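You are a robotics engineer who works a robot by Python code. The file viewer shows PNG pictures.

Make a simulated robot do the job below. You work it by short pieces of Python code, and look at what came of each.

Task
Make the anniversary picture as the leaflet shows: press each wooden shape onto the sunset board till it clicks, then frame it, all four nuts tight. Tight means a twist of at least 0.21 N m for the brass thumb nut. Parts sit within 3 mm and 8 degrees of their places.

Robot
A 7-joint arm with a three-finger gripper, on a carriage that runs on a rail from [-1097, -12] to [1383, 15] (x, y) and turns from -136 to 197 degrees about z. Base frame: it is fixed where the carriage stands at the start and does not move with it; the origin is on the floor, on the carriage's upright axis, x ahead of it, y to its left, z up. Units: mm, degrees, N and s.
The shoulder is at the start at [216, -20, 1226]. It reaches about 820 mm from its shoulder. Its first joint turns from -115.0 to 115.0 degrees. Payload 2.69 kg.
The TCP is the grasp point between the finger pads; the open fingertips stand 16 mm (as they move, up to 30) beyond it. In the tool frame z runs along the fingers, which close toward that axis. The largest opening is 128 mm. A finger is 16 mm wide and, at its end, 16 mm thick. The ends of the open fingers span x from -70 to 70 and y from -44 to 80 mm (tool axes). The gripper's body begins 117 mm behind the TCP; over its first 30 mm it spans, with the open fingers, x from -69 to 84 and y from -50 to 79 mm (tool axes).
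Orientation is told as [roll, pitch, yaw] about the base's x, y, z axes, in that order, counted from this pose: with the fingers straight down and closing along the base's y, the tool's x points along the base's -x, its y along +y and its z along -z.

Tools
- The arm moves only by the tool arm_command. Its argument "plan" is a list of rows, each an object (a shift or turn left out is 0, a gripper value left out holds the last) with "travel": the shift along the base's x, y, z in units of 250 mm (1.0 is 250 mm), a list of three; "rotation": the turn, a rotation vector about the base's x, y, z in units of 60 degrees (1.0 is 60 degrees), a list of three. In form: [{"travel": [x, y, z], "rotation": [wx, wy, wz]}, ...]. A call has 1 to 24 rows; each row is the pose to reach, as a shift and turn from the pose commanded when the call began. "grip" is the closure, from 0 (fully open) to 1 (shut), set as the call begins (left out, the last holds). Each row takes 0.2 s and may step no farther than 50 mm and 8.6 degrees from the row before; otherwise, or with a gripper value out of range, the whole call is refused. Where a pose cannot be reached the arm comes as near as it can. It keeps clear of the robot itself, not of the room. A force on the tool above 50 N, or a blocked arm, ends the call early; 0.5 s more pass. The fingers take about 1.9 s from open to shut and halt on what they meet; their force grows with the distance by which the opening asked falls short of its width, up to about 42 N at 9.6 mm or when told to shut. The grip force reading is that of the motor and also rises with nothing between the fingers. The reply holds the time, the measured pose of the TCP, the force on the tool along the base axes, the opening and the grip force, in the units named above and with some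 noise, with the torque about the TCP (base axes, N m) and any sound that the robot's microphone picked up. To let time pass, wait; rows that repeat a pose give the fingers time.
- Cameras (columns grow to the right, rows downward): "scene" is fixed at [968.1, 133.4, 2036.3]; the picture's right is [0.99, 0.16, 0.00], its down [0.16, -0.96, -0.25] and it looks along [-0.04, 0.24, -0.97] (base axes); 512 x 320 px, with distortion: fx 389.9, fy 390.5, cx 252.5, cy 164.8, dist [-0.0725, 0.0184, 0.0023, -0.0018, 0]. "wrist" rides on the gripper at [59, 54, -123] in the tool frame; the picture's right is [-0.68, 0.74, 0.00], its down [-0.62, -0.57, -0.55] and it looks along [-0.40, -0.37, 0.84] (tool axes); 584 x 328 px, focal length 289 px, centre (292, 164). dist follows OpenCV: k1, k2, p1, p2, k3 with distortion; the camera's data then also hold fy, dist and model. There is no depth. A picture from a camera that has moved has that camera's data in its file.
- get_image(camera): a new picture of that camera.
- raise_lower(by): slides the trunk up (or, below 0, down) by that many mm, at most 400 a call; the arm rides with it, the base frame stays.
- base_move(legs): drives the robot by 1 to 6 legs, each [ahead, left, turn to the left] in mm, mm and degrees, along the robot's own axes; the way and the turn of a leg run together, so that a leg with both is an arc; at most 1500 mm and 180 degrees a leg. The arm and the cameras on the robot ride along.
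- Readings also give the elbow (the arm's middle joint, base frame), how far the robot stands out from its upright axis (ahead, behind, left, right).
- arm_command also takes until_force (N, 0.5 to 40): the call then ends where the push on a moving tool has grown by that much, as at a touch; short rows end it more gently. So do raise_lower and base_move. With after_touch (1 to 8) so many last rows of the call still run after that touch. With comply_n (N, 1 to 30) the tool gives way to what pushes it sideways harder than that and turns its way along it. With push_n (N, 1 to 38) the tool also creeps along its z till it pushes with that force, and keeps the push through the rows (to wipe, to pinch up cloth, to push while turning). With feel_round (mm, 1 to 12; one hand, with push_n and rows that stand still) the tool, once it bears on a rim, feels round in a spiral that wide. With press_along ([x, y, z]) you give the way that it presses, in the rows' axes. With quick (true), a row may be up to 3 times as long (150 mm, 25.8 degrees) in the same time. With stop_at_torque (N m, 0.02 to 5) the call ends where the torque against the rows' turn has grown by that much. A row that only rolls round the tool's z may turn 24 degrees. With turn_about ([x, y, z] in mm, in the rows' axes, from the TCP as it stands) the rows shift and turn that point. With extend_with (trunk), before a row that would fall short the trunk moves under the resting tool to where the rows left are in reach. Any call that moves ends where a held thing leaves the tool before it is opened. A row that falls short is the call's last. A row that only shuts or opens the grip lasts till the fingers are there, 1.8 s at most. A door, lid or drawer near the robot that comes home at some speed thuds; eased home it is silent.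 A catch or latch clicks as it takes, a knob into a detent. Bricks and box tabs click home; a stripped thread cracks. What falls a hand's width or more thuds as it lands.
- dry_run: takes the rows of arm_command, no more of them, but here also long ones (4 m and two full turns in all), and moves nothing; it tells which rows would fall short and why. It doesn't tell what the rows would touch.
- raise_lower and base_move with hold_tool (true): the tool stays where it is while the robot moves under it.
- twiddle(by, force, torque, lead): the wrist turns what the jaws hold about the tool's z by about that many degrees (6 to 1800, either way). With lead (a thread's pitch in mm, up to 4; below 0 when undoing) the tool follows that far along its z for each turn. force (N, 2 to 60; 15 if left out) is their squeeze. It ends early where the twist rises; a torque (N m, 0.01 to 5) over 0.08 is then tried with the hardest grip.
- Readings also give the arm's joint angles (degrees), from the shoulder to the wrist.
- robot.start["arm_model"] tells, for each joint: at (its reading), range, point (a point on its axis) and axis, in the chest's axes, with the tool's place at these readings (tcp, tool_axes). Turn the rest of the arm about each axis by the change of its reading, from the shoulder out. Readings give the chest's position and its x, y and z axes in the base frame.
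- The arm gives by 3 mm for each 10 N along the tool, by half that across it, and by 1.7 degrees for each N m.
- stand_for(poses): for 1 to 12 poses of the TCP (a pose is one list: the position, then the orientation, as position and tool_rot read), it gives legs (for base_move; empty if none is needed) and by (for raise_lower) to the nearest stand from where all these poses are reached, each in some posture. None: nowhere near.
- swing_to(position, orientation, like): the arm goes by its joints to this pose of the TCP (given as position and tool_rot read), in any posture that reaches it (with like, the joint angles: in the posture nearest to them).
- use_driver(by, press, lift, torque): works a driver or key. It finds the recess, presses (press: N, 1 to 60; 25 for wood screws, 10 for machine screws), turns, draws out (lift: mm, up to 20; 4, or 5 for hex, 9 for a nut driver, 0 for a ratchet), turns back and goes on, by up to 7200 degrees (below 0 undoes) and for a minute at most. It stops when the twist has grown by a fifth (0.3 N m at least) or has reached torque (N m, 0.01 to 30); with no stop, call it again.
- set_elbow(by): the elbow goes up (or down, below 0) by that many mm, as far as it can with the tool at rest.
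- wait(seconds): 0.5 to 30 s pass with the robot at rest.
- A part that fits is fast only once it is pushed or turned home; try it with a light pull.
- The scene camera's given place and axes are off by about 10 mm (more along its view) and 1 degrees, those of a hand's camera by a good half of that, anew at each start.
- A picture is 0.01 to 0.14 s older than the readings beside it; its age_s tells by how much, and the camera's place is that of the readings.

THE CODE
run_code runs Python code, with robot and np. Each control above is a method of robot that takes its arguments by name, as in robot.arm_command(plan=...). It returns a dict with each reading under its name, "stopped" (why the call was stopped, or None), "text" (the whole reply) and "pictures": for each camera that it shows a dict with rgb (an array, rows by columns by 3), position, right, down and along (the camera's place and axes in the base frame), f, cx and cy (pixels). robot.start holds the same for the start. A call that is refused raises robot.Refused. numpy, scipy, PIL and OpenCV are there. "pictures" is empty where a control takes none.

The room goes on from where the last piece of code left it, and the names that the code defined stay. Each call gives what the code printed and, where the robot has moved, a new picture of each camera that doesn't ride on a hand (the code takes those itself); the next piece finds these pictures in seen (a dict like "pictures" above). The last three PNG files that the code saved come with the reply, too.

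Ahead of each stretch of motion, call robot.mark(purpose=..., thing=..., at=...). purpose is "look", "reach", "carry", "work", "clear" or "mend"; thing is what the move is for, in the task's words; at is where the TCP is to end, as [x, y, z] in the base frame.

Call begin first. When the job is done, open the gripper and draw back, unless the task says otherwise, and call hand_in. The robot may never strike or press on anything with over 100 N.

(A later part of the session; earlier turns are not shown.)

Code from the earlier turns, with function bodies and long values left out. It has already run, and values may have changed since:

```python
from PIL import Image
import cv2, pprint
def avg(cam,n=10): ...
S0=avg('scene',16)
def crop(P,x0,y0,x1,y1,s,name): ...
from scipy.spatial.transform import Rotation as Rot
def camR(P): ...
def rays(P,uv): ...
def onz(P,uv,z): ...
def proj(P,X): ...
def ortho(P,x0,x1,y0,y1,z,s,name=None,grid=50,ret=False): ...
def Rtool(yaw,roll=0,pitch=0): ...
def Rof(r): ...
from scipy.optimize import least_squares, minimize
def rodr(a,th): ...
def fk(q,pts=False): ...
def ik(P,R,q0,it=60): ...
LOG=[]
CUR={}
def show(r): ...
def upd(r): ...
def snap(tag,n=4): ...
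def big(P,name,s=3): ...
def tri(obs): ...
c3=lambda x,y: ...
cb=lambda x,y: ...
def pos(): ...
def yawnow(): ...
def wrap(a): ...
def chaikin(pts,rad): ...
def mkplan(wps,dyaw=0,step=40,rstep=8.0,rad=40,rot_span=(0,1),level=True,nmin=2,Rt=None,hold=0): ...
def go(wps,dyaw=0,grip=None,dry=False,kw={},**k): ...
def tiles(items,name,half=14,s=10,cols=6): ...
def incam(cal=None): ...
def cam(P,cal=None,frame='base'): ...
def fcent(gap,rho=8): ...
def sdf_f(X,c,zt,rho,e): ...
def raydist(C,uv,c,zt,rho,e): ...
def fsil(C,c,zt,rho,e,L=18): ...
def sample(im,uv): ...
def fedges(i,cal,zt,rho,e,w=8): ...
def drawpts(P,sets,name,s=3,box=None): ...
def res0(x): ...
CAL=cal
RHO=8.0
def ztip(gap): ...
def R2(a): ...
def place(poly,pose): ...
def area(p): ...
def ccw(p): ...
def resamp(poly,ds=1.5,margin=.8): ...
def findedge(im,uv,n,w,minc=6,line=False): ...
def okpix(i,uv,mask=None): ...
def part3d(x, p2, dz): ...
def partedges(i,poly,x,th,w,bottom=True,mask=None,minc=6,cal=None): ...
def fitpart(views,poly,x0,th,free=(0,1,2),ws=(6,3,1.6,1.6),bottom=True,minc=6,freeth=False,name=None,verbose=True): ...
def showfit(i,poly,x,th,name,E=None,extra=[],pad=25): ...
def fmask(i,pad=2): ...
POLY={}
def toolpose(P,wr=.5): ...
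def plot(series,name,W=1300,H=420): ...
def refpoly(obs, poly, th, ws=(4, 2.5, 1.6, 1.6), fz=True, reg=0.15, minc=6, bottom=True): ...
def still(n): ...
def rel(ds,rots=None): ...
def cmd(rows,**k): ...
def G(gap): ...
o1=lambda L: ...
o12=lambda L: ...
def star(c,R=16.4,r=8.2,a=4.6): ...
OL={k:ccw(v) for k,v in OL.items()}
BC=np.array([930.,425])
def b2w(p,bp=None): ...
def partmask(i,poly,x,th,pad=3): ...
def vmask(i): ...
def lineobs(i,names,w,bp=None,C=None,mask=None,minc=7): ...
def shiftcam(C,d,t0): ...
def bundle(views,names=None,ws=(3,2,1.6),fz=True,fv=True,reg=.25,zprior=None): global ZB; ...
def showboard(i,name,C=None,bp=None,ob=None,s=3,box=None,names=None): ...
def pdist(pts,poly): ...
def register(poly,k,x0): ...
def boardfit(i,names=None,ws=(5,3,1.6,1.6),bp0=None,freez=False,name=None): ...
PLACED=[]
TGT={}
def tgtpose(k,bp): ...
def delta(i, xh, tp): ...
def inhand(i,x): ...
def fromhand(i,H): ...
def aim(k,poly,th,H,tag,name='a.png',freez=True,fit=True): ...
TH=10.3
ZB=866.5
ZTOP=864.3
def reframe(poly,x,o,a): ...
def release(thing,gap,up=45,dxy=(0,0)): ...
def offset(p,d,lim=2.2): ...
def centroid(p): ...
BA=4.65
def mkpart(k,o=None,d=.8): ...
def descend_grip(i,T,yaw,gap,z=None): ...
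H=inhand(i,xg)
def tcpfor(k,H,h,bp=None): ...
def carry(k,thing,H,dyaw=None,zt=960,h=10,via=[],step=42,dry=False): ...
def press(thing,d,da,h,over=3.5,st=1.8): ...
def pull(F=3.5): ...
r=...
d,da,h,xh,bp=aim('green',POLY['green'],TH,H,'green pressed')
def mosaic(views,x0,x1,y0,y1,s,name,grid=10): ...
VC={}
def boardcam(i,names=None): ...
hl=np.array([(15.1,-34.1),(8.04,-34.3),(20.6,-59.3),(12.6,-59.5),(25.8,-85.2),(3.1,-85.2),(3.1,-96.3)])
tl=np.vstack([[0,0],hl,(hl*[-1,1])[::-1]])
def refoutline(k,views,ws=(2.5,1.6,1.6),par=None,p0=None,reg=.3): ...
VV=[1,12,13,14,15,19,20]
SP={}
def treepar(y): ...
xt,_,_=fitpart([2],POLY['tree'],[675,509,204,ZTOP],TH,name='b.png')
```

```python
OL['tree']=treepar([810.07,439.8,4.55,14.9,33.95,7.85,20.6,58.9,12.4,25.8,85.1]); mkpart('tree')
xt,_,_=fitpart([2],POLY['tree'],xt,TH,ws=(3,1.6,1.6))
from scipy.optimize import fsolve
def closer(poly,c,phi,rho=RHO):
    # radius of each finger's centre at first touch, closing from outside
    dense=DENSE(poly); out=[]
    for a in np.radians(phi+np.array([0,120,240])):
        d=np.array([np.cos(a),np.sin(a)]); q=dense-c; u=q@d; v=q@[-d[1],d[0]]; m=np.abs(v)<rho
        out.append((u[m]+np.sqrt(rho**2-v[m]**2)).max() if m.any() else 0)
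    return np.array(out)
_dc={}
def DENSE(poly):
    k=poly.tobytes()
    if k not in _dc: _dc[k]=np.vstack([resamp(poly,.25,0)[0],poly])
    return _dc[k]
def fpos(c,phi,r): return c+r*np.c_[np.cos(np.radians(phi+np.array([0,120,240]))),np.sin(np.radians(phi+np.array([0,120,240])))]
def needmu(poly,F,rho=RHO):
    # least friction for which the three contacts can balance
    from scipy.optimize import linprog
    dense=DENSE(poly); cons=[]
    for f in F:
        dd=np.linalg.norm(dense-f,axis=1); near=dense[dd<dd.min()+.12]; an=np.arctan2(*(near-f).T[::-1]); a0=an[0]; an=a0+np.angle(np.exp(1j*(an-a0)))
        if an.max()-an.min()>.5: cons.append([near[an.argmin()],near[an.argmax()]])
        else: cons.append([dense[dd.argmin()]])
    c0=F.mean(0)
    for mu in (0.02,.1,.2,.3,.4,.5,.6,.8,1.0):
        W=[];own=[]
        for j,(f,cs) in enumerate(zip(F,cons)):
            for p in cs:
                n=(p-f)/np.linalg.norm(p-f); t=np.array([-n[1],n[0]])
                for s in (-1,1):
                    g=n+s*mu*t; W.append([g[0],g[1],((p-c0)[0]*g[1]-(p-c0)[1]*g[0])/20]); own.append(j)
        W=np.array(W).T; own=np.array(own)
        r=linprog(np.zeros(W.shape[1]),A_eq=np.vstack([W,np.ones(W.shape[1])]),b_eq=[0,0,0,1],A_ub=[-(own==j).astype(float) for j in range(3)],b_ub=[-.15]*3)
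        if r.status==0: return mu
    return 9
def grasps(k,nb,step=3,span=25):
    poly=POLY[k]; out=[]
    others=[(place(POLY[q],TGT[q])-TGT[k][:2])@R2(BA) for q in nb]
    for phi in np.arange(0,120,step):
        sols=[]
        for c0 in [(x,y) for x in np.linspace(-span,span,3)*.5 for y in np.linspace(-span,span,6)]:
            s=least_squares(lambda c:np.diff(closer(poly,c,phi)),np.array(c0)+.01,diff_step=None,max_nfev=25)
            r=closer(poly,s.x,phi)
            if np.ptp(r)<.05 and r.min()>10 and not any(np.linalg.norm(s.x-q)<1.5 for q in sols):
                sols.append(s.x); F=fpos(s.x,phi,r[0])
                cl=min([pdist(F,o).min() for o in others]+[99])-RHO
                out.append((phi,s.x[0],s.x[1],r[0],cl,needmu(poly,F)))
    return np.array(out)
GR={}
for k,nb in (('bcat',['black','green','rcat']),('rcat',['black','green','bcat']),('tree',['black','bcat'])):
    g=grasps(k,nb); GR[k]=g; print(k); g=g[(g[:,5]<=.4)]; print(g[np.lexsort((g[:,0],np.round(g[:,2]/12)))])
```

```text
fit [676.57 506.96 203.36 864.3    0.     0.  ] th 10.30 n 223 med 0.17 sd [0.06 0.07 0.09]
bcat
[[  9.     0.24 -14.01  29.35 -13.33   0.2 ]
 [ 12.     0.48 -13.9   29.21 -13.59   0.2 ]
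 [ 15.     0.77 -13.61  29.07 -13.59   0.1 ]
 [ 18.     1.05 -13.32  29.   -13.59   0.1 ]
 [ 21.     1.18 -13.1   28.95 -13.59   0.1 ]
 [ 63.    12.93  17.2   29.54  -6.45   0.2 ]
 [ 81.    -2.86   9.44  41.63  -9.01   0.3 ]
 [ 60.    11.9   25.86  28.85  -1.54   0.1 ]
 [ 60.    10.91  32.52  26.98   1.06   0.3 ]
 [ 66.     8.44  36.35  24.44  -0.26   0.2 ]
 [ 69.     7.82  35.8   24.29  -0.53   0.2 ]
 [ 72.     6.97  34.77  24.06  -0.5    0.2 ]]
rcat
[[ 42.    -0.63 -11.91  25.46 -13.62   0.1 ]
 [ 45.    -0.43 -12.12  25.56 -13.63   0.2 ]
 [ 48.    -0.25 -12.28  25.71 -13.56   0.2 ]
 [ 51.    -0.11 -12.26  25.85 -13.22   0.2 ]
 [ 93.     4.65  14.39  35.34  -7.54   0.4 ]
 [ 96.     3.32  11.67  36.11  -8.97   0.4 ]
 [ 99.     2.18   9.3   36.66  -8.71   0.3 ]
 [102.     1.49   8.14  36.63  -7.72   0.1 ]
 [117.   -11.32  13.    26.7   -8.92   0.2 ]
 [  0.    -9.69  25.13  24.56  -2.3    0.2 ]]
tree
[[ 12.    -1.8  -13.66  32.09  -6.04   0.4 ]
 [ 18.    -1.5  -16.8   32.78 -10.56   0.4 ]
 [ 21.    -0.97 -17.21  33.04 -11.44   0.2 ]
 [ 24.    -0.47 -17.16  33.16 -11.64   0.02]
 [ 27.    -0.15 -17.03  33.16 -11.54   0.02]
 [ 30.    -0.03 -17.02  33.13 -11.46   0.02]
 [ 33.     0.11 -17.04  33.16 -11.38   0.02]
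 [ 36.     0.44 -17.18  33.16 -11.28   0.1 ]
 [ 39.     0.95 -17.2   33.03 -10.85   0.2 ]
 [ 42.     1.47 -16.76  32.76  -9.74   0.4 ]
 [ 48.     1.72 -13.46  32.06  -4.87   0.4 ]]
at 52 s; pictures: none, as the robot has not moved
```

```python
from scipy.spatial import cKDTree
def fcontour(poly,rho=RHO,s=10):
    lo=poly.min(0)-15; sh=((poly.max(0)+15-lo)*s).astype(int)
    X,Y=np.meshgrid(np.arange(sh[0])/s+lo[0],np.arange(sh[1])/s+lo[1])
    d=cKDTree(DENSE(poly)).query(np.c_[X.ravel(),Y.ravel()])[0].reshape(X.shape)
    c=max(cv2.findContours((d<rho).astype(np.uint8),cv2.RETR_EXTERNAL,cv2.CHAIN_APPROX_NONE)[0],key=len).reshape(-1,2)/s+lo
    return c
def grasps(k,nb,mumax=.6,clmin=-1.5,stride=8):
    poly=POLY[k]; cc=fcontour(poly); tree=cKDTree(cc); out=[]
    others=[(place(POLY[q],TGT[q])-TGT[k][:2])@R2(BA) for q in nb]
    cl=np.min([pdist(cc,o) for o in others]+[np.full(len(cc),99.)],0)-RHO
    for ia in range(0,len(cc),stride):
        if cl[ia]<clmin: continue
        A=cc[ia]; Cc=(cc-A)@R2(60).T+A; d,j=tree.query(Cc)
        ok=(d<.13)&(np.linalg.norm(cc-A,axis=1)>20)&(cl>=clmin)&(cl[j]>=clmin)
        last=-100
        for ib in np.where(ok)[0]:
            if ib-last<8: continue
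            last=ib; F=np.array([A,cc[ib],Cc[ib]]); c=F.mean(0); r=np.linalg.norm(A-c); phi=np.degrees(np.arctan2(*(A-c)[::-1]))%120
            if np.abs(closer(poly,c,phi)-r).max()>.5: continue
            if any(abs((phi-o[0]+60)%120-60)<1.5 and np.hypot(o[1]-c[0],o[2]-c[1])<1 for o in out): continue
            out.append((phi,c[0],c[1],r,min(cl[ia],cl[ib],cl[j[ib]]),needmu(poly,F)))
    out=np.array(out); return out[out[:,5]<=mumax]
def drawgr(items,name,s=6):
    T=[]
    for k,nb,g in items:
        im=np.full((720,520,3),255,np.uint8); f=lambda p:np.round((np.array(p)*[1,-1]*s+[260,380])*16).astype(np.int32)
        cv2.fillPoly(im,[f(POLY[k])],(190,190,230),cv2.LINE_AA,4)
        for q in nb: cv2.fillPoly(im,[f((place(POLY[q],TGT[q])-TGT[k][:2])@R2(BA))],(170,170,170),cv2.LINE_AA,4)
        for p in fpos(g[1:3],g[0],g[3]): cv2.circle(im,tuple(int(v) for v in f(p)),int(8*s*16),(0,130,110),1,cv2.LINE_AA,4)
        cv2.putText(im,k+' '+str(np.round(g,1)),(4,16),0,.5,(0,0,0)); T.append(im)
    Image.fromarray(np.hstack(T)).save(name)
for key,k,nb in (('b2','bcat',['black','green','rcat']),('r2','rcat',['black','green','bcat']),('b1','bcat',['black','green']),('r1','rcat',['black','green']),('t','tree',['black','bcat'])):
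    g=grasps(k,nb); GR[key]=g; print(key,len(g)); g=g[np.lexsort((-g[:,4],g[:,5]))]; print(g[:22])
```

```text
b2 8
[[58.05 11.17 30.03 27.49  0.94  0.2 ]
 [66.84  8.29 36.27 24.37 -0.34  0.2 ]
 [71.52  7.16 34.97 24.05 -0.52  0.2 ]
 [69.36  7.72 35.71 24.25 -0.52  0.2 ]
 [58.77 11.07 31.18 27.28  1.11  0.3 ]
 [58.71 11.53 27.93 28.24 -0.19  0.3 ]
 [73.41  6.51 34.1  23.86 -0.34  0.3 ]
 [60.56 10.78 32.83 26.78  0.67  0.4 ]]
r2 4
[[ 95.34  -4.35  22.8   21.11   0.99   0.4 ]
 [118.83  -9.35  26.48  24.19  -1.3    0.4 ]
 [ 93.84  -4.06  23.72  20.72   1.15   0.6 ]
 [117.43  -8.95  27.46  23.81  -0.45   0.6 ]]
b1 36
[[60.46 12.07 25.05 28.87 28.37  0.1 ]
 [63.48 12.85 13.59 30.   16.78  0.1 ]
 [63.68 12.85 12.1  30.21 15.18  0.1 ]
 [71.52  7.16 34.97 24.05 45.16  0.2 ]
 [69.36  7.72 35.71 24.25 45.16  0.2 ]
 [66.84  8.29 36.27 24.37 44.96  0.2 ]
 [58.05 11.17 30.03 27.49 33.97  0.2 ]
 [63.08 12.85 16.56 29.59 19.98  0.2 ]
 [63.29 12.85 15.07 29.8  18.38  0.2 ]
 [73.41  6.51 34.1  23.86 44.96  0.3 ]
 [58.77 11.07 31.18 27.28 35.47  0.3 ]
 [58.71 11.53 27.93 28.24 31.37  0.3 ]
 [61.4  12.73 22.86 28.34 26.88  0.3 ]
 [62.93 12.94 18.06 29.18 21.78  0.3 ]
 [82.49 -3.24 10.75 41.52 13.69  0.3 ]
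 [97.7  -9.85 10.01 41.77 12.43  0.3 ]
 [80.97 -2.83  9.36 41.62 11.38  0.3 ]
 [97.66 -9.85  8.53 42.   10.83  0.3 ]
 [79.19 -2.35  8.52 41.56  9.58  0.3 ]
 [60.56 10.78 32.83 26.78 37.97  0.4 ]
 [62.76 13.1  19.55 28.64 23.68  0.4 ]
 [83.49 -3.66 12.11 41.26 15.78  0.4 ]]
r1 35
[[119.42 -10.75  21.25  25.39  22.76   0.1 ]
 [118.7  -11.09  19.55  25.35  21.26   0.1 ]
 [118.5  -11.35  18.55  25.29  20.36   0.1 ]
 [116.73 -11.34  10.14  27.21  10.76   0.1 ]
 [119.79 -10.38  22.78  25.21  24.37   0.2 ]
 [117.52 -11.31  14.43  26.37  15.56   0.2 ]
 [117.01 -11.33  12.98  26.7   13.96   0.2 ]
 [116.57 -11.3   11.51  26.98  12.36   0.2 ]
 [101.58   1.57   8.44  36.54   7.56   0.2 ]
 [117.76 -11.35  15.7   25.9   17.16   0.3 ]
 [ 95.98   3.31  11.77  36.05  13.96   0.3 ]
 [ 97.55   2.64  10.41  36.46  11.56   0.3 ]
 [ 99.54   2.05   9.08  36.59   9.16   0.3 ]
 [ 95.34  -4.35  22.8   21.11  33.97   0.4 ]
 [119.42  -9.49  25.93  24.33  28.37   0.4 ]
 [  0.23  -9.82  24.79  24.66  26.77   0.4 ]
 [ 90.76   5.6   15.63  34.88  21.16   0.4 ]
 [ 92.35   4.91  14.99  35.13  19.56   0.4 ]
 [118.14 -11.49  16.91  25.34  18.76   0.4 ]
 [ 94.11   4.21  13.69  35.48  17.16   0.4 ]
 [ 95.1    3.75  12.72  35.71  15.56   0.4 ]
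 [ 81.86   8.8    8.9   36.28   9.61   0.4 ]]
t 48
[[ 77.67   3.95  25.65  28.66  25.95   0.02]
 [ 74.14   9.28  -2.62  36.55   7.69   0.02]
 [102.44  -3.5   26.7   28.67  34.57   0.1 ]
 [102.3   -4.22  25.07  28.72  33.85   0.1 ]
 [105.73  -6.99   1.69  37.49  12.3    0.1 ]
 [ 74.22   6.67   2.13  37.38  10.17   0.1 ]
 [ 74.33   7.39   0.61  37.42   9.19   0.1 ]
 [102.48  -2.97  28.07  28.32  35.54   0.2 ]
 [102.24  -4.69  24.17  28.59  33.67   0.2 ]
 [ 77.6    3.3   27.16  28.49  27.53   0.2 ]
 [ 77.82   4.74  24.06  28.47  24.59   0.2 ]
 [105.82  -6.39   3.17  37.27  13.8    0.2 ]
 [ 74.02   6.15   3.54  37.11  11.14   0.2 ]
 [105.67  -7.81   0.01  37.42  10.85   0.2 ]
 [102.8   -2.6   29.49  27.89  36.81   0.3 ]
 [ 77.45   2.8   28.59  28.16  29.12   0.3 ]
 [ 77.75   5.29  23.17  28.3   23.83   0.3 ]
 [106.11  -5.92   4.59  36.84  15.33   0.3 ]
 [ 73.82   5.75   4.9   36.67  12.13   0.3 ]
 [105.65  -8.33  -0.93  37.23  10.15   0.3 ]
 [ 77.19   2.5   29.9   27.59  30.73   0.4 ]
 [106.38  -5.67   5.87  36.23  16.91   0.4 ]]
at 52 s; pictures: none, as the robot has not moved
```

```python
def pick(key,phi,y): g=GR[key]; return g[np.argmin(np.abs(g[:,0]-phi)+np.abs(g[:,2]-y))]
drawgr([('bcat',['black','green','rcat'],pick('b2',58.05,30)),('rcat',['black','green','bcat'],pick('r2',95.3,22.8)),('rcat',['black','green'],pick('r1',116.7,10.1))],'a.png')
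drawgr([('rcat',['black','green'],pick('r1',101.6,8.4)),('tree',['black','bcat'],pick('t',74.14,-2.6)),('tree',['black','bcat'],pick('t',77.67,25.65))],'b.png')
drawgr([('bcat',['black','green','rcat'],pick('b2',69.4,35.7)),('bcat',['black','green'],pick('b1',63.5,13.6)),('tree',['black','bcat'],pick('t',105.7,1.7))],'c.png')
```

```text
at 52 s; pictures: a.png, b.png, c.png
```

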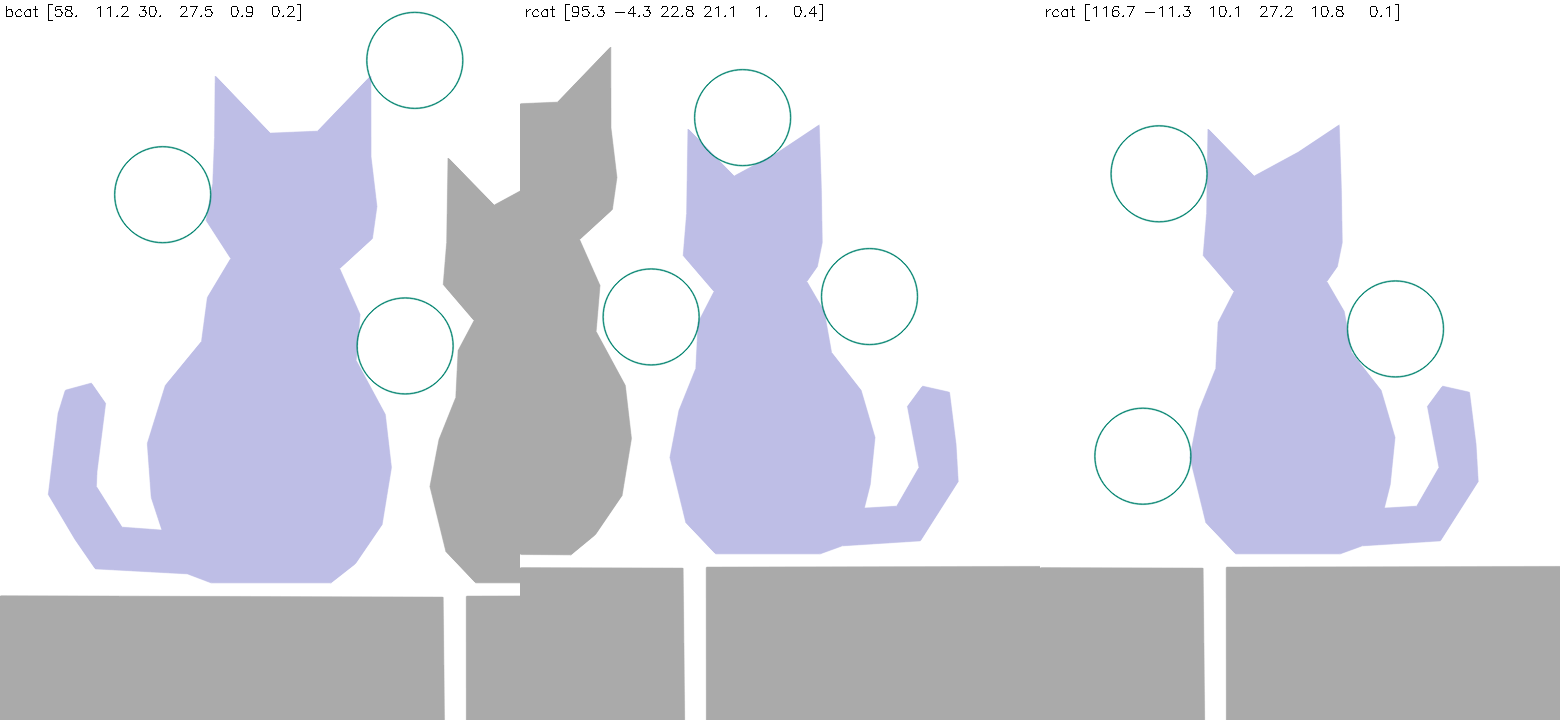

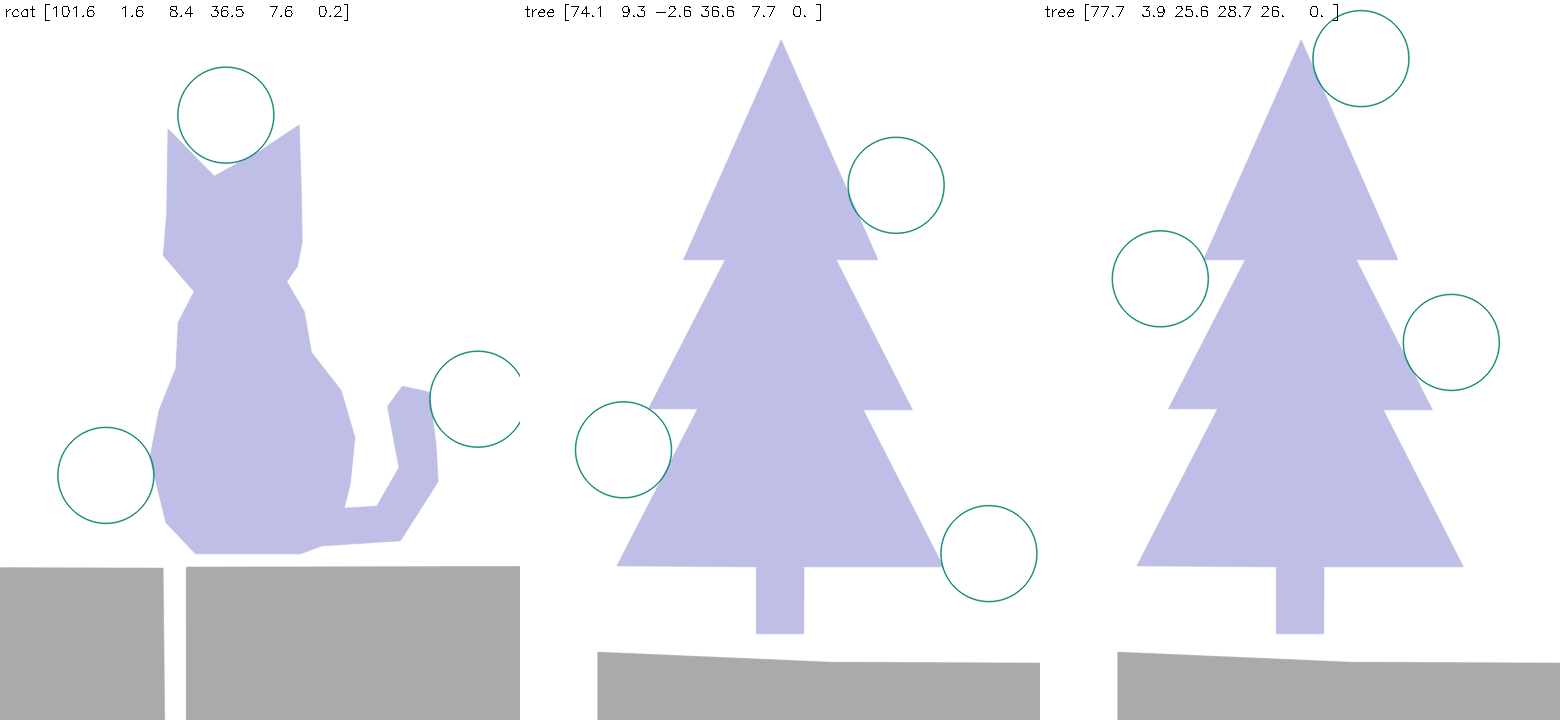

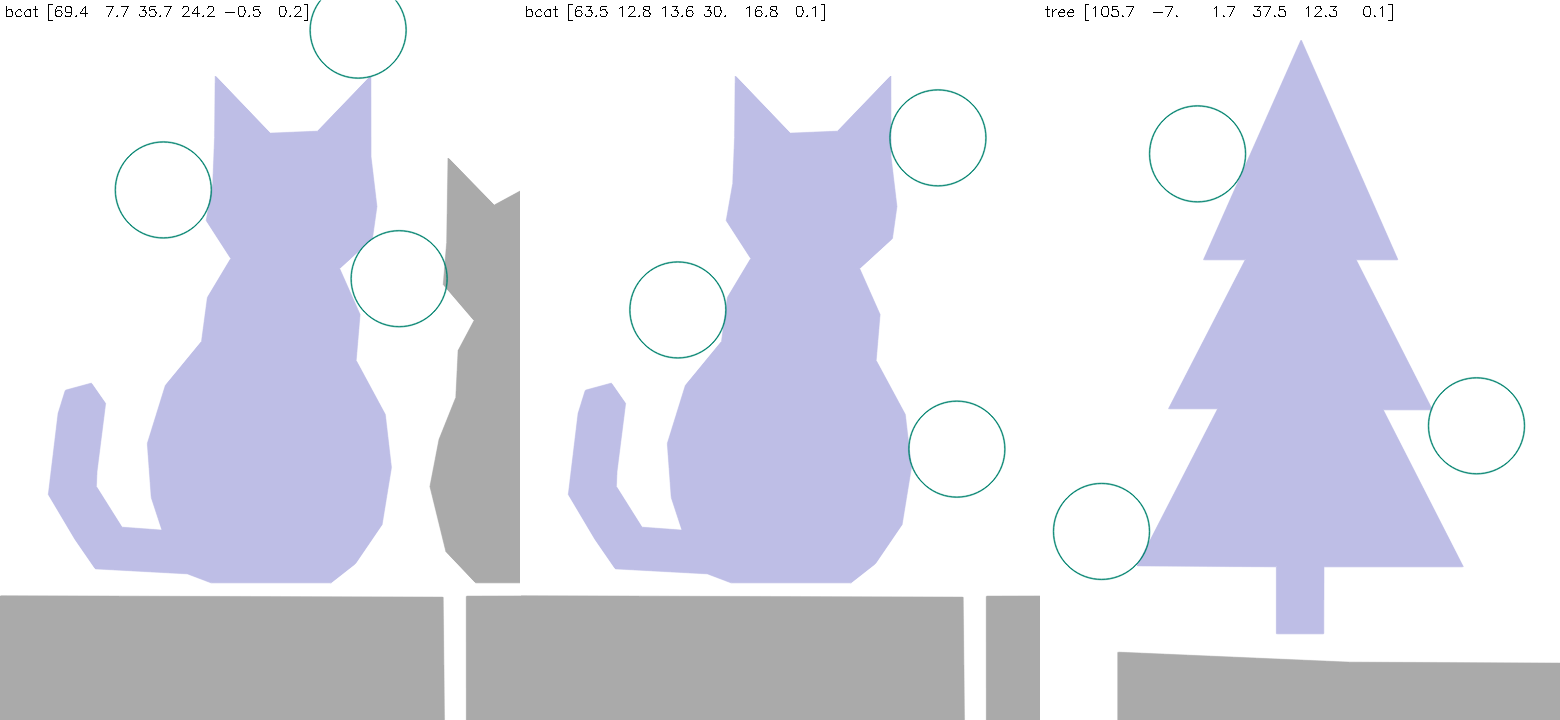

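```python
T=[]
for i in (1,13,19):
    raw,o=ortho(VC[i],860,985,340,440,ZB,6,ret=True,grid=0); 
    g=np.clip((raw.astype(float)-raw.mean())*2.2+170,0,255).astype(np.uint8)
    for k in ('bcat','rcat'):
        for u,v in OL[k]: cv2.circle(g,(int((u-860)*6*16),int((440-v)*6*16)),24,(255,0,0),-1,cv2.LINE_AA,4)
    T.append(g)
# mirrored black cat against the brown one
def mir(y): return ((OL['bcat']-TGT['bcat'][:2])@R2(BA)*[-y[3],y[4]])@R2(y[2]).T+y[:2]
pr=resamp(OL['rcat'],1,0)[0]
s=least_squares(lambda y:pdist(pr,ccw(mir(y))),[*TGT['rcat'][:2],BA,.82,.82],loss='soft_l1',f_scale=.3); print(s.x,np.sqrt(np.mean(s.fun**2)))
raw,o=ortho(VC[1],860,985,340,440,ZB,6,ret=True,grid=0); g=np.clip((raw.astype(float)-raw.mean())*2.2+170,0,255).astype(np.uint8)
cv2.polylines(g,[((mir(s.x)-[860,440])*[6,-6]*16).astype(np.int32)],True,(0,0,255),1,cv2.LINE_AA,4); T.append(g)
Image.fromarray(np.vstack([np.hstack(T[:2]),np.hstack(T[2:])])).save('a.png')
# where the fingers really stand under load
for i in (11,12,19):
    gap=LOG[i]['read']['finger_gap']; E=fedges(i,CAL,ztip(gap),7.6,2.85,5); C=cam(i,None,'tool')
    s=least_squares(lambda y:np.concatenate([raydist(C,p,c,y[0],7.6,2.85) for c,p in zip(fcent(gap,y[1]),E) if len(p)]),[30,8.2],loss='soft_l1',f_scale=.3,diff_step=1e-3); print(i,gap,s.x,[len(p) for p in E])
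```

```text
[947.67 379.4    4.82   0.83   0.84] 0.39821660729634245
11 43.6 [30.82  8.21] [40, 12, 44]
12 43.6 [30.   8.1] [0, 0, 1]
19 43.4 [29.71  7.99] [17, 11, 24]
at 52 s; pictures: a.png
```

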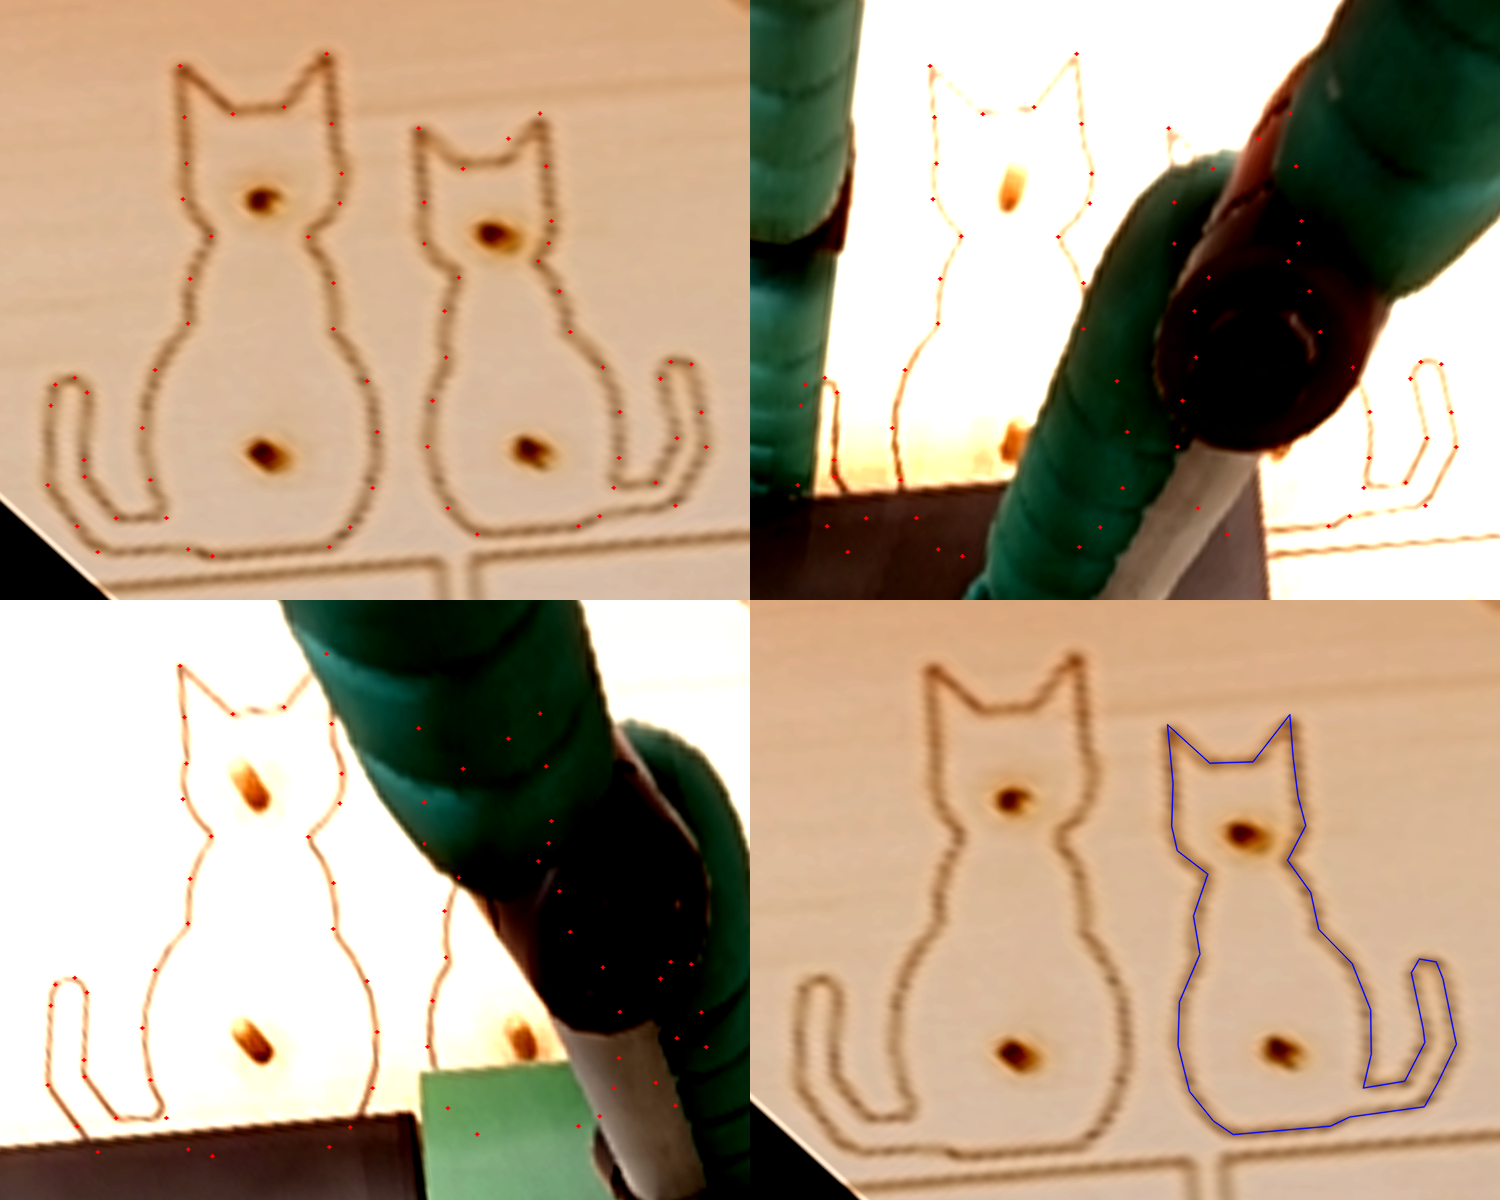

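```python
def subdivide(p,L=4):
    out=[]
    for a,b in zip(p,np.roll(p,-1,0)):
        n=max(1,int(round(np.linalg.norm(b-a)/L))); out+=[a+(b-a)*t/n for t in range(n)]
    return np.array(out)
def refnormal(k,views,ws=(2,1.6),L=3.5,reg=.25,sm=.35):
    base=subdivide(OL[k],L); N=offset(base,1,1.6)-base; y=np.zeros(len(base)); n=len(base)
    for w in ws:
        OL[k]=base+N*y[:,None]
        ob=[(VC[i],e) for i in views if k not in LOG[i].get('placed',()) for e in lineobs(i,[k],w,np.zeros(3),VC[i],vmask(i))]
        def res(y):
            pl=base+N*y[:,None]; out=[]
            for C,e in ob:
                j=e['ix'][:,0].astype(int); t=e['ix'][:,1:2]; p=pl[j]*(1-t)+pl[(j+1)%n]*t
                out.append(((proj(C,np.c_[p,np.full(len(p),ZB)])-e['uv'])*e['nn']).sum(1))
            return np.concatenate(out+[reg*y,sm*(y-np.roll(y,1))])
        s=least_squares(res,y,loss='soft_l1',f_scale=.4); y=s.x
    OL[k]=base+N*y[:,None]; print(k,n,'med %.2f'%np.median(np.abs(s.fun)))
refnormal('bcat',VV); mkpart('bcat')
def rpar(y): return offset(ccw((POLY['bcat']*[-y[3],y[3]])@R2(y[2]).T+y[:2]),-.8)
y=refoutline('rcat',VV,par=rpar,p0=[947.67,379.4,4.7,.845])
POLY['rcat']=ccw(POLY['bcat']*[-y[3],y[3]]); TGT['rcat']=np.r_[y[:3]]
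for k in ('heart','cloud'): refnormal(k,VV); mkpart(k)
RHO=7.4
def closer(poly,c,phi,rho=7.4):
    dense=DENSE(poly); out=[]
    for a in np.radians(phi+np.array([0,120,240])):
        d=np.array([np.cos(a),np.sin(a)]); q=dense-c; u=q@d; v=q@[-d[1],d[0]]; m=np.abs(v)<rho
        out.append((u[m]+np.sqrt(rho**2-v[m]**2)).max() if m.any() else 0)
    return np.array(out)
fcontour.__defaults__=(7.4,10)
for key,k,nb in (('b2','bcat',['black','green','rcat']),('r2','rcat',['black','green','bcat']),('r1','rcat',['black','green']),('b1','bcat',['black','green'])):
    g=grasps(k,nb,stride=4,clmin=-.5,mumax=.8); g[:,4]-=.6; GR[key]=g; print(key,len(g)); g=g[np.lexsort((-g[:,4],g[:,5]))]; print(g[:16])
```

```text
bcat 85 med 0.05
rcat n 333 med 0.09 [947.64 379.31   4.72   0.84]
heart 38 med 0.05
cloud 46 med 0.05
b2 24
[[59.74 11.7  25.35 27.27 -0.29  0.02]
 [58.3  10.82 29.48 26.81  1.51  0.1 ]
 [58.51 11.1  27.97 27.08  0.81  0.1 ]
 [58.91 11.39 26.96 27.17  0.34  0.1 ]
 [67.91  7.6  35.51 23.49  0.32  0.2 ]
 [60.27 12.06 24.   27.13 -0.74  0.2 ]
 [60.64 12.39 22.98 26.96 -1.09  0.2 ]
 [58.93 10.75 30.58 26.63  1.79  0.3 ]
 [69.59  7.15 34.97 23.35  0.32  0.3 ]
 [60.33 10.47 32.03 26.25  1.23  0.4 ]
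 [71.25  6.75 34.4  23.17  0.32  0.4 ]
 [73.22  6.32 33.49 22.79  0.44  0.5 ]
 [81.74  5.31 30.16 21.29  0.32  0.6 ]
 [83.68  5.23 29.5  20.97  0.2   0.6 ]
 [86.17  4.68 26.18 22.45 -0.06  0.6 ]
 [92.03 -8.03 19.53 37.44 -0.1   0.6 ]]
r2 6
[[ 95.19  -4.51  24.95  18.93   2.38   0.02]
 [  0.49  -9.2   25.6   23.78  -1.05   0.3 ]
 [119.27  -9.01  26.7   23.5   -0.46   0.4 ]
 [117.33  -8.63  27.58  23.14   0.15   0.5 ]
 [ 96.74  -4.55  25.58  19.19   2.38   0.8 ]
 [115.79  -8.28  28.18  22.83   0.67   0.8 ]]
r1 49
[[ 95.19  -4.51  24.95  18.93  37.03   0.02]
 [119.45 -10.38  21.74  24.66  23.42   0.1 ]
 [118.91 -10.72  20.37  24.6   22.22   0.1 ]
 [116.9  -11.04  11.22  26.16  12.22   0.1 ]
 [116.96 -11.02  10.09  26.23  11.02   0.1 ]
 [119.73 -10.05  22.8   24.54  24.53   0.2 ]
 [118.62 -10.98  19.39  24.47  21.42   0.2 ]
 [118.39 -11.29  18.38  24.28  20.62   0.2 ]
 [117.03 -11.25  14.43  25.67  15.82   0.2 ]
 [116.85 -11.2   13.32  25.82  14.62   0.2 ]
 [116.96 -11.16  12.28  25.98  13.42   0.2 ]
 [  0.49  -9.2   25.6   23.78  27.83   0.3 ]
 [  0.27  -9.52  24.41  24.19  26.33   0.3 ]
 [117.45 -11.27  15.72  25.18  17.42   0.3 ]
 [ 97.3    2.88   9.98  35.45  11.42   0.3 ]
 [ 98.31   2.56   8.93  35.53   9.82   0.3 ]]
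b1 67
[[59.74 11.7  25.35 27.27 29.87  0.02]
 [58.3  10.82 29.48 26.81 34.06  0.1 ]
 [58.51 11.1  27.97 27.08 32.36  0.1 ]
 [58.91 11.39 26.96 27.17 31.37  0.1 ]
 [63.49 12.63 12.06 29.36 15.78  0.1 ]
 [67.91  7.6  35.51 23.49 45.16  0.2 ]
 [60.27 12.06 24.   27.13 28.77  0.2 ]
 [60.74 12.46 22.63 26.93 27.67  0.2 ]
 [61.01 12.82 21.55 26.8  26.77  0.2 ]
 [63.02 12.82 16.59 28.64 20.78  0.2 ]
 [63.28 12.77 15.53 28.89 19.58  0.2 ]
 [63.49 12.77 14.45 29.1  18.38  0.2 ]
 [63.54 12.65 13.28 29.28 17.08  0.2 ]
 [79.91 -2.64  8.4  40.87 10.28  0.2 ]
 [69.59  7.15 34.97 23.35 45.16  0.3 ]
 [58.93 10.75 30.58 26.63 35.46  0.3 ]]
at 52 s; pictures: none, as the robot has not moved
```

```python
drawgr([('rcat',['black','green','bcat'],pick('r2',95.19,24.95)),('bcat',['black','green','rcat'],pick('b2',58.3,29.5)),('bcat',['black','green'],pick('b1',63.49,12.06))],'a.png')
g=pick('r2',95.19,24.95)
for dphi in (-8,-4,0,4,8):
    s=least_squares(lambda c:np.diff(closer(POLY['rcat'],c,g[0]+dphi)),g[1:3]); print(dphi,s.x,closer(POLY['rcat'],s.x,g[0]+dphi))
# scene camera calibration from known points
def part_w(k,x): return place(POLY[k],x)
crop(S0,75,45,215,225,7,'b.png')
ortho(cam(5),560,660,700,800,860.5,9,'c.png',grid=10)
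```

```text
-8 [-3.73 27.46] [16.29 21.02 19.66]
-4 [-3.2  23.88] [19.11 19.57 19.58]
0 [-4.45 24.94] [18.93 18.93 18.93]
4 [-4.75 26.08] [19.65 19.65 19.65]
8 [-5.23 27.28] [20.43 20.43 20.43]
at 52 s; pictures: a.png, b.png, c.png
```

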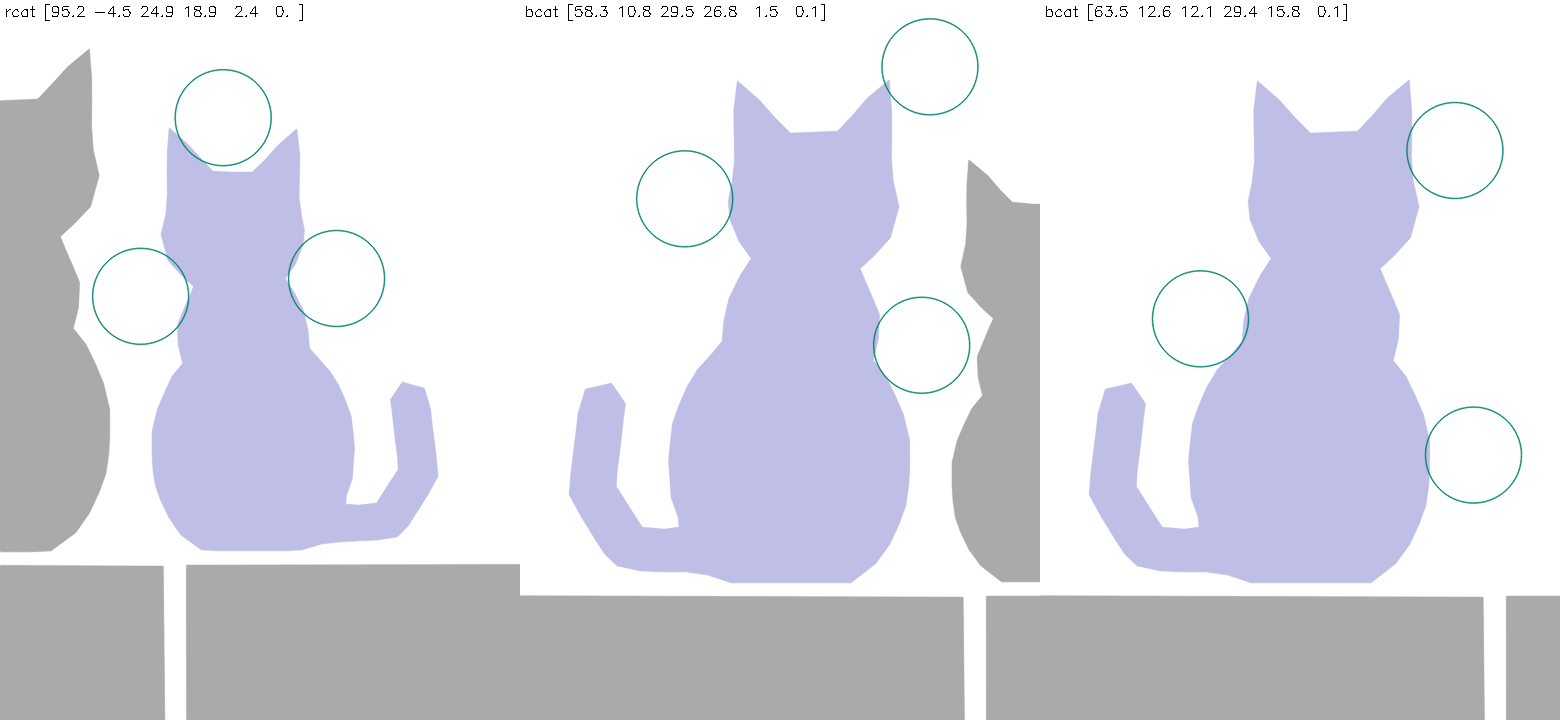

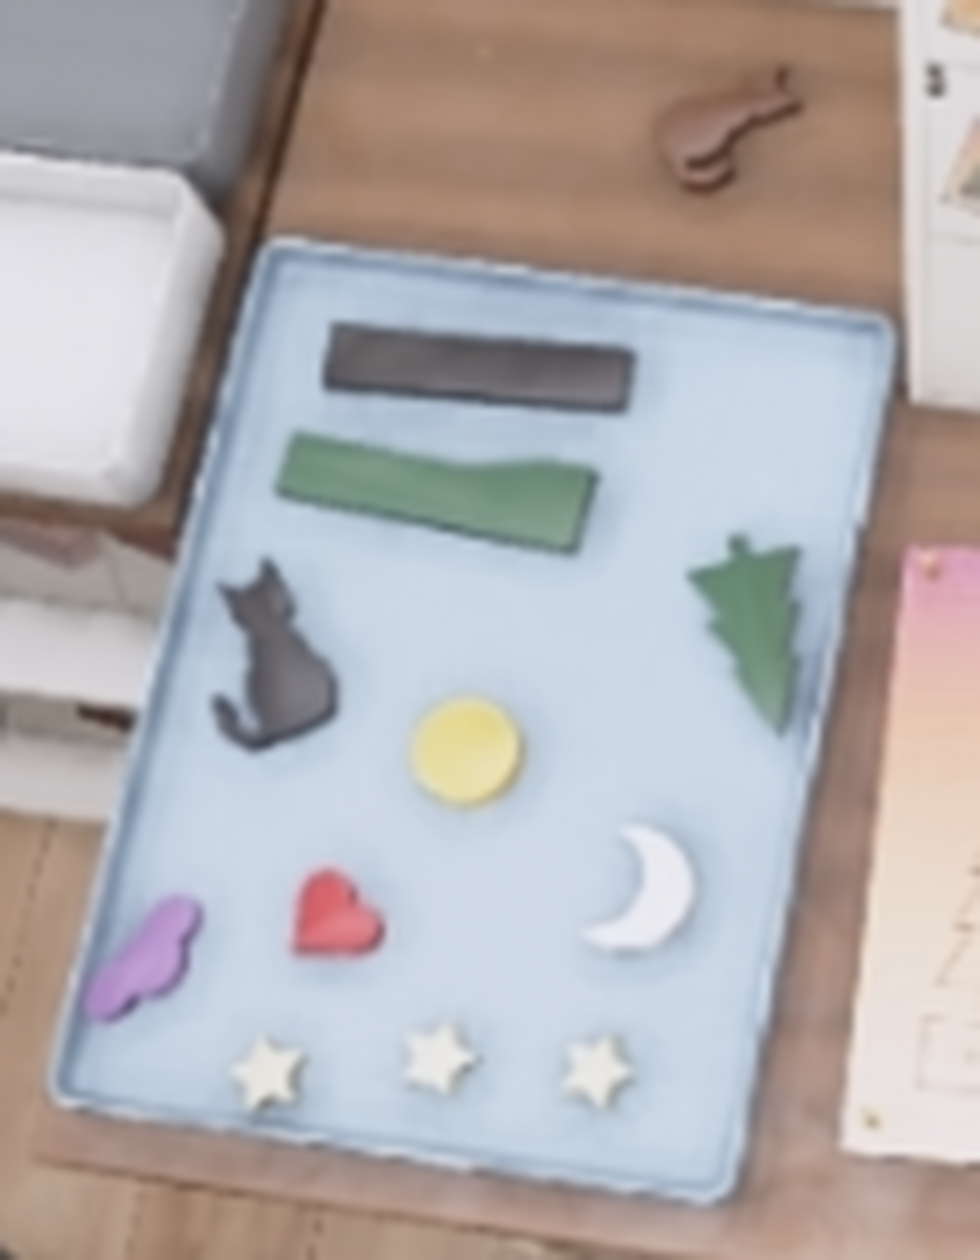

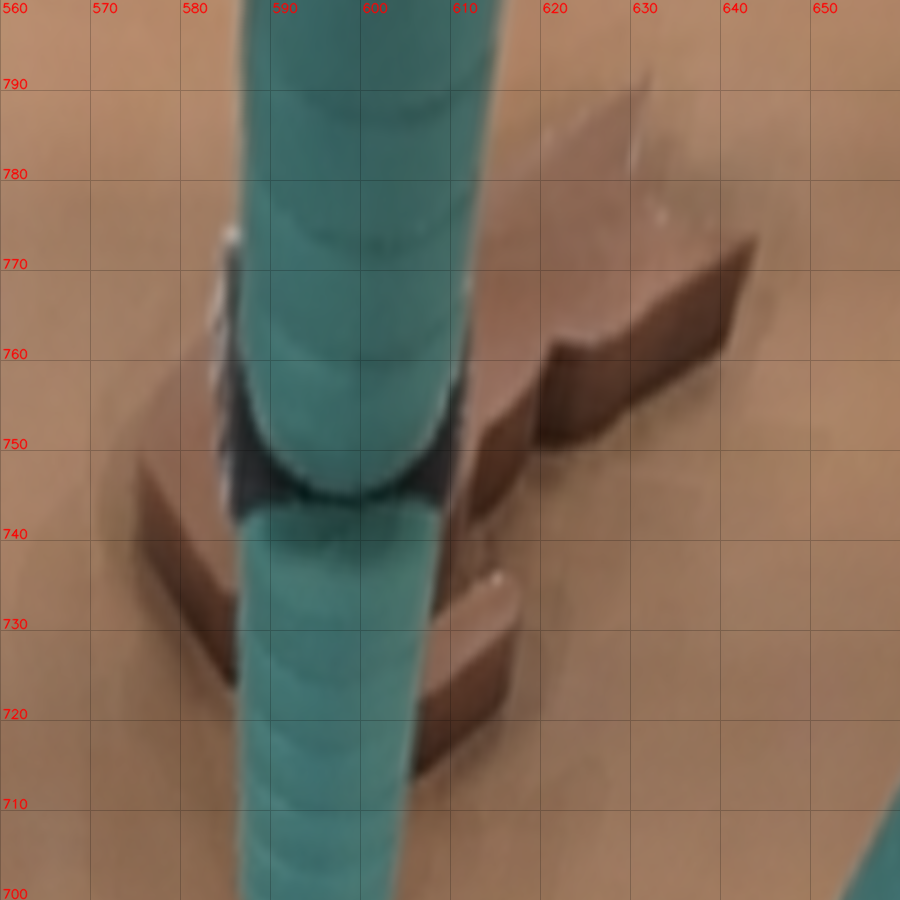

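```python
cc_=lambda x,y:(75+(x+.5)/7-.5,45+(y+.5)/7-.5)
nut=tri([(cam(1),c3(367,793)),(cam(12),c3(171,943))]); print(nut)
CP=[(cc_(294,433),(441.5,565.1,ZTOP)),(cc_(277,491),(439.7,536.1,ZTOP)),(cc_(574,549),(586.4,527,ZTOP)),(cc_(596,469),(588.5,568.1,ZTOP)),(cc_(783,737),(698.9,454,ZTOP)),(cc_(689,574),(639.5,524.3,ZTOP)),(cc_(801,548),(689,545.5,ZTOP)),(cc_(484,51),(479.6,783,850)),
(cb(198,80),(740,551.5,ZB)),(cb(1302,156),(1095.5,580.8,ZB)),(cb(104,941),(762.3,273.2,ZB)),(cb(1270,1028),(1118.6,302,ZB)),(cb(1024,682),(1030.2,397.1,ZB+2)),(cb(352,312),(804.4,483,ZB+2)),(cb(1105,868),(1062,341.5,ZB+2)),(cc_(597,1071),(647,291,ZTOP)),((387.3,121.7),tuple(nut[0]))]
uv=np.array([a for a,b in CP]); X=np.array([b for a,b in CP])
def scam(y,rgb=None):
    D=shiftcam(S0,y,np.array(S0['position'])); 
    if rgb is not None: D['rgb']=rgb
    return D
s=least_squares(lambda y:np.r_[(proj(scam(y),X)-uv).ravel()/.4,y[:3]/[10,10,20],y[3:]/1],np.zeros(6),loss='soft_l1'); SY=s.x; print(SY); print((proj(scam(SY),X)-uv).T)
SC=scam(SY)
ortho(SC,390,730,230,820,ZTOP,2.6,'a.png',grid=20)
ortho(SC,1130,1730,220,720,870,2.6,'b.png',grid=20)
```

```text
(array([1322.48,  645.77,  866.79]), [array([ 0., -0.]), array([-0.,  0.])])
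[ 0.57 13.58 16.38 -0.44  0.33 -0.48]
[[ 0.14 -0.08  0.14  0.33 -0.29 -0.54 -0.31  0.25  0.03  0.09 -0.12  0.24  0.29  0.49  0.05 -0.35 -1.21]
 [ 0.12 -0.09  0.36  0.16 -0.12 -0.15 -0.41  0.02  0.14 -0.06  0.2   0.02 -0.27 -0.25  0.34 -0.08  0.01]]
at 52 s; pictures: a.png, b.png
```

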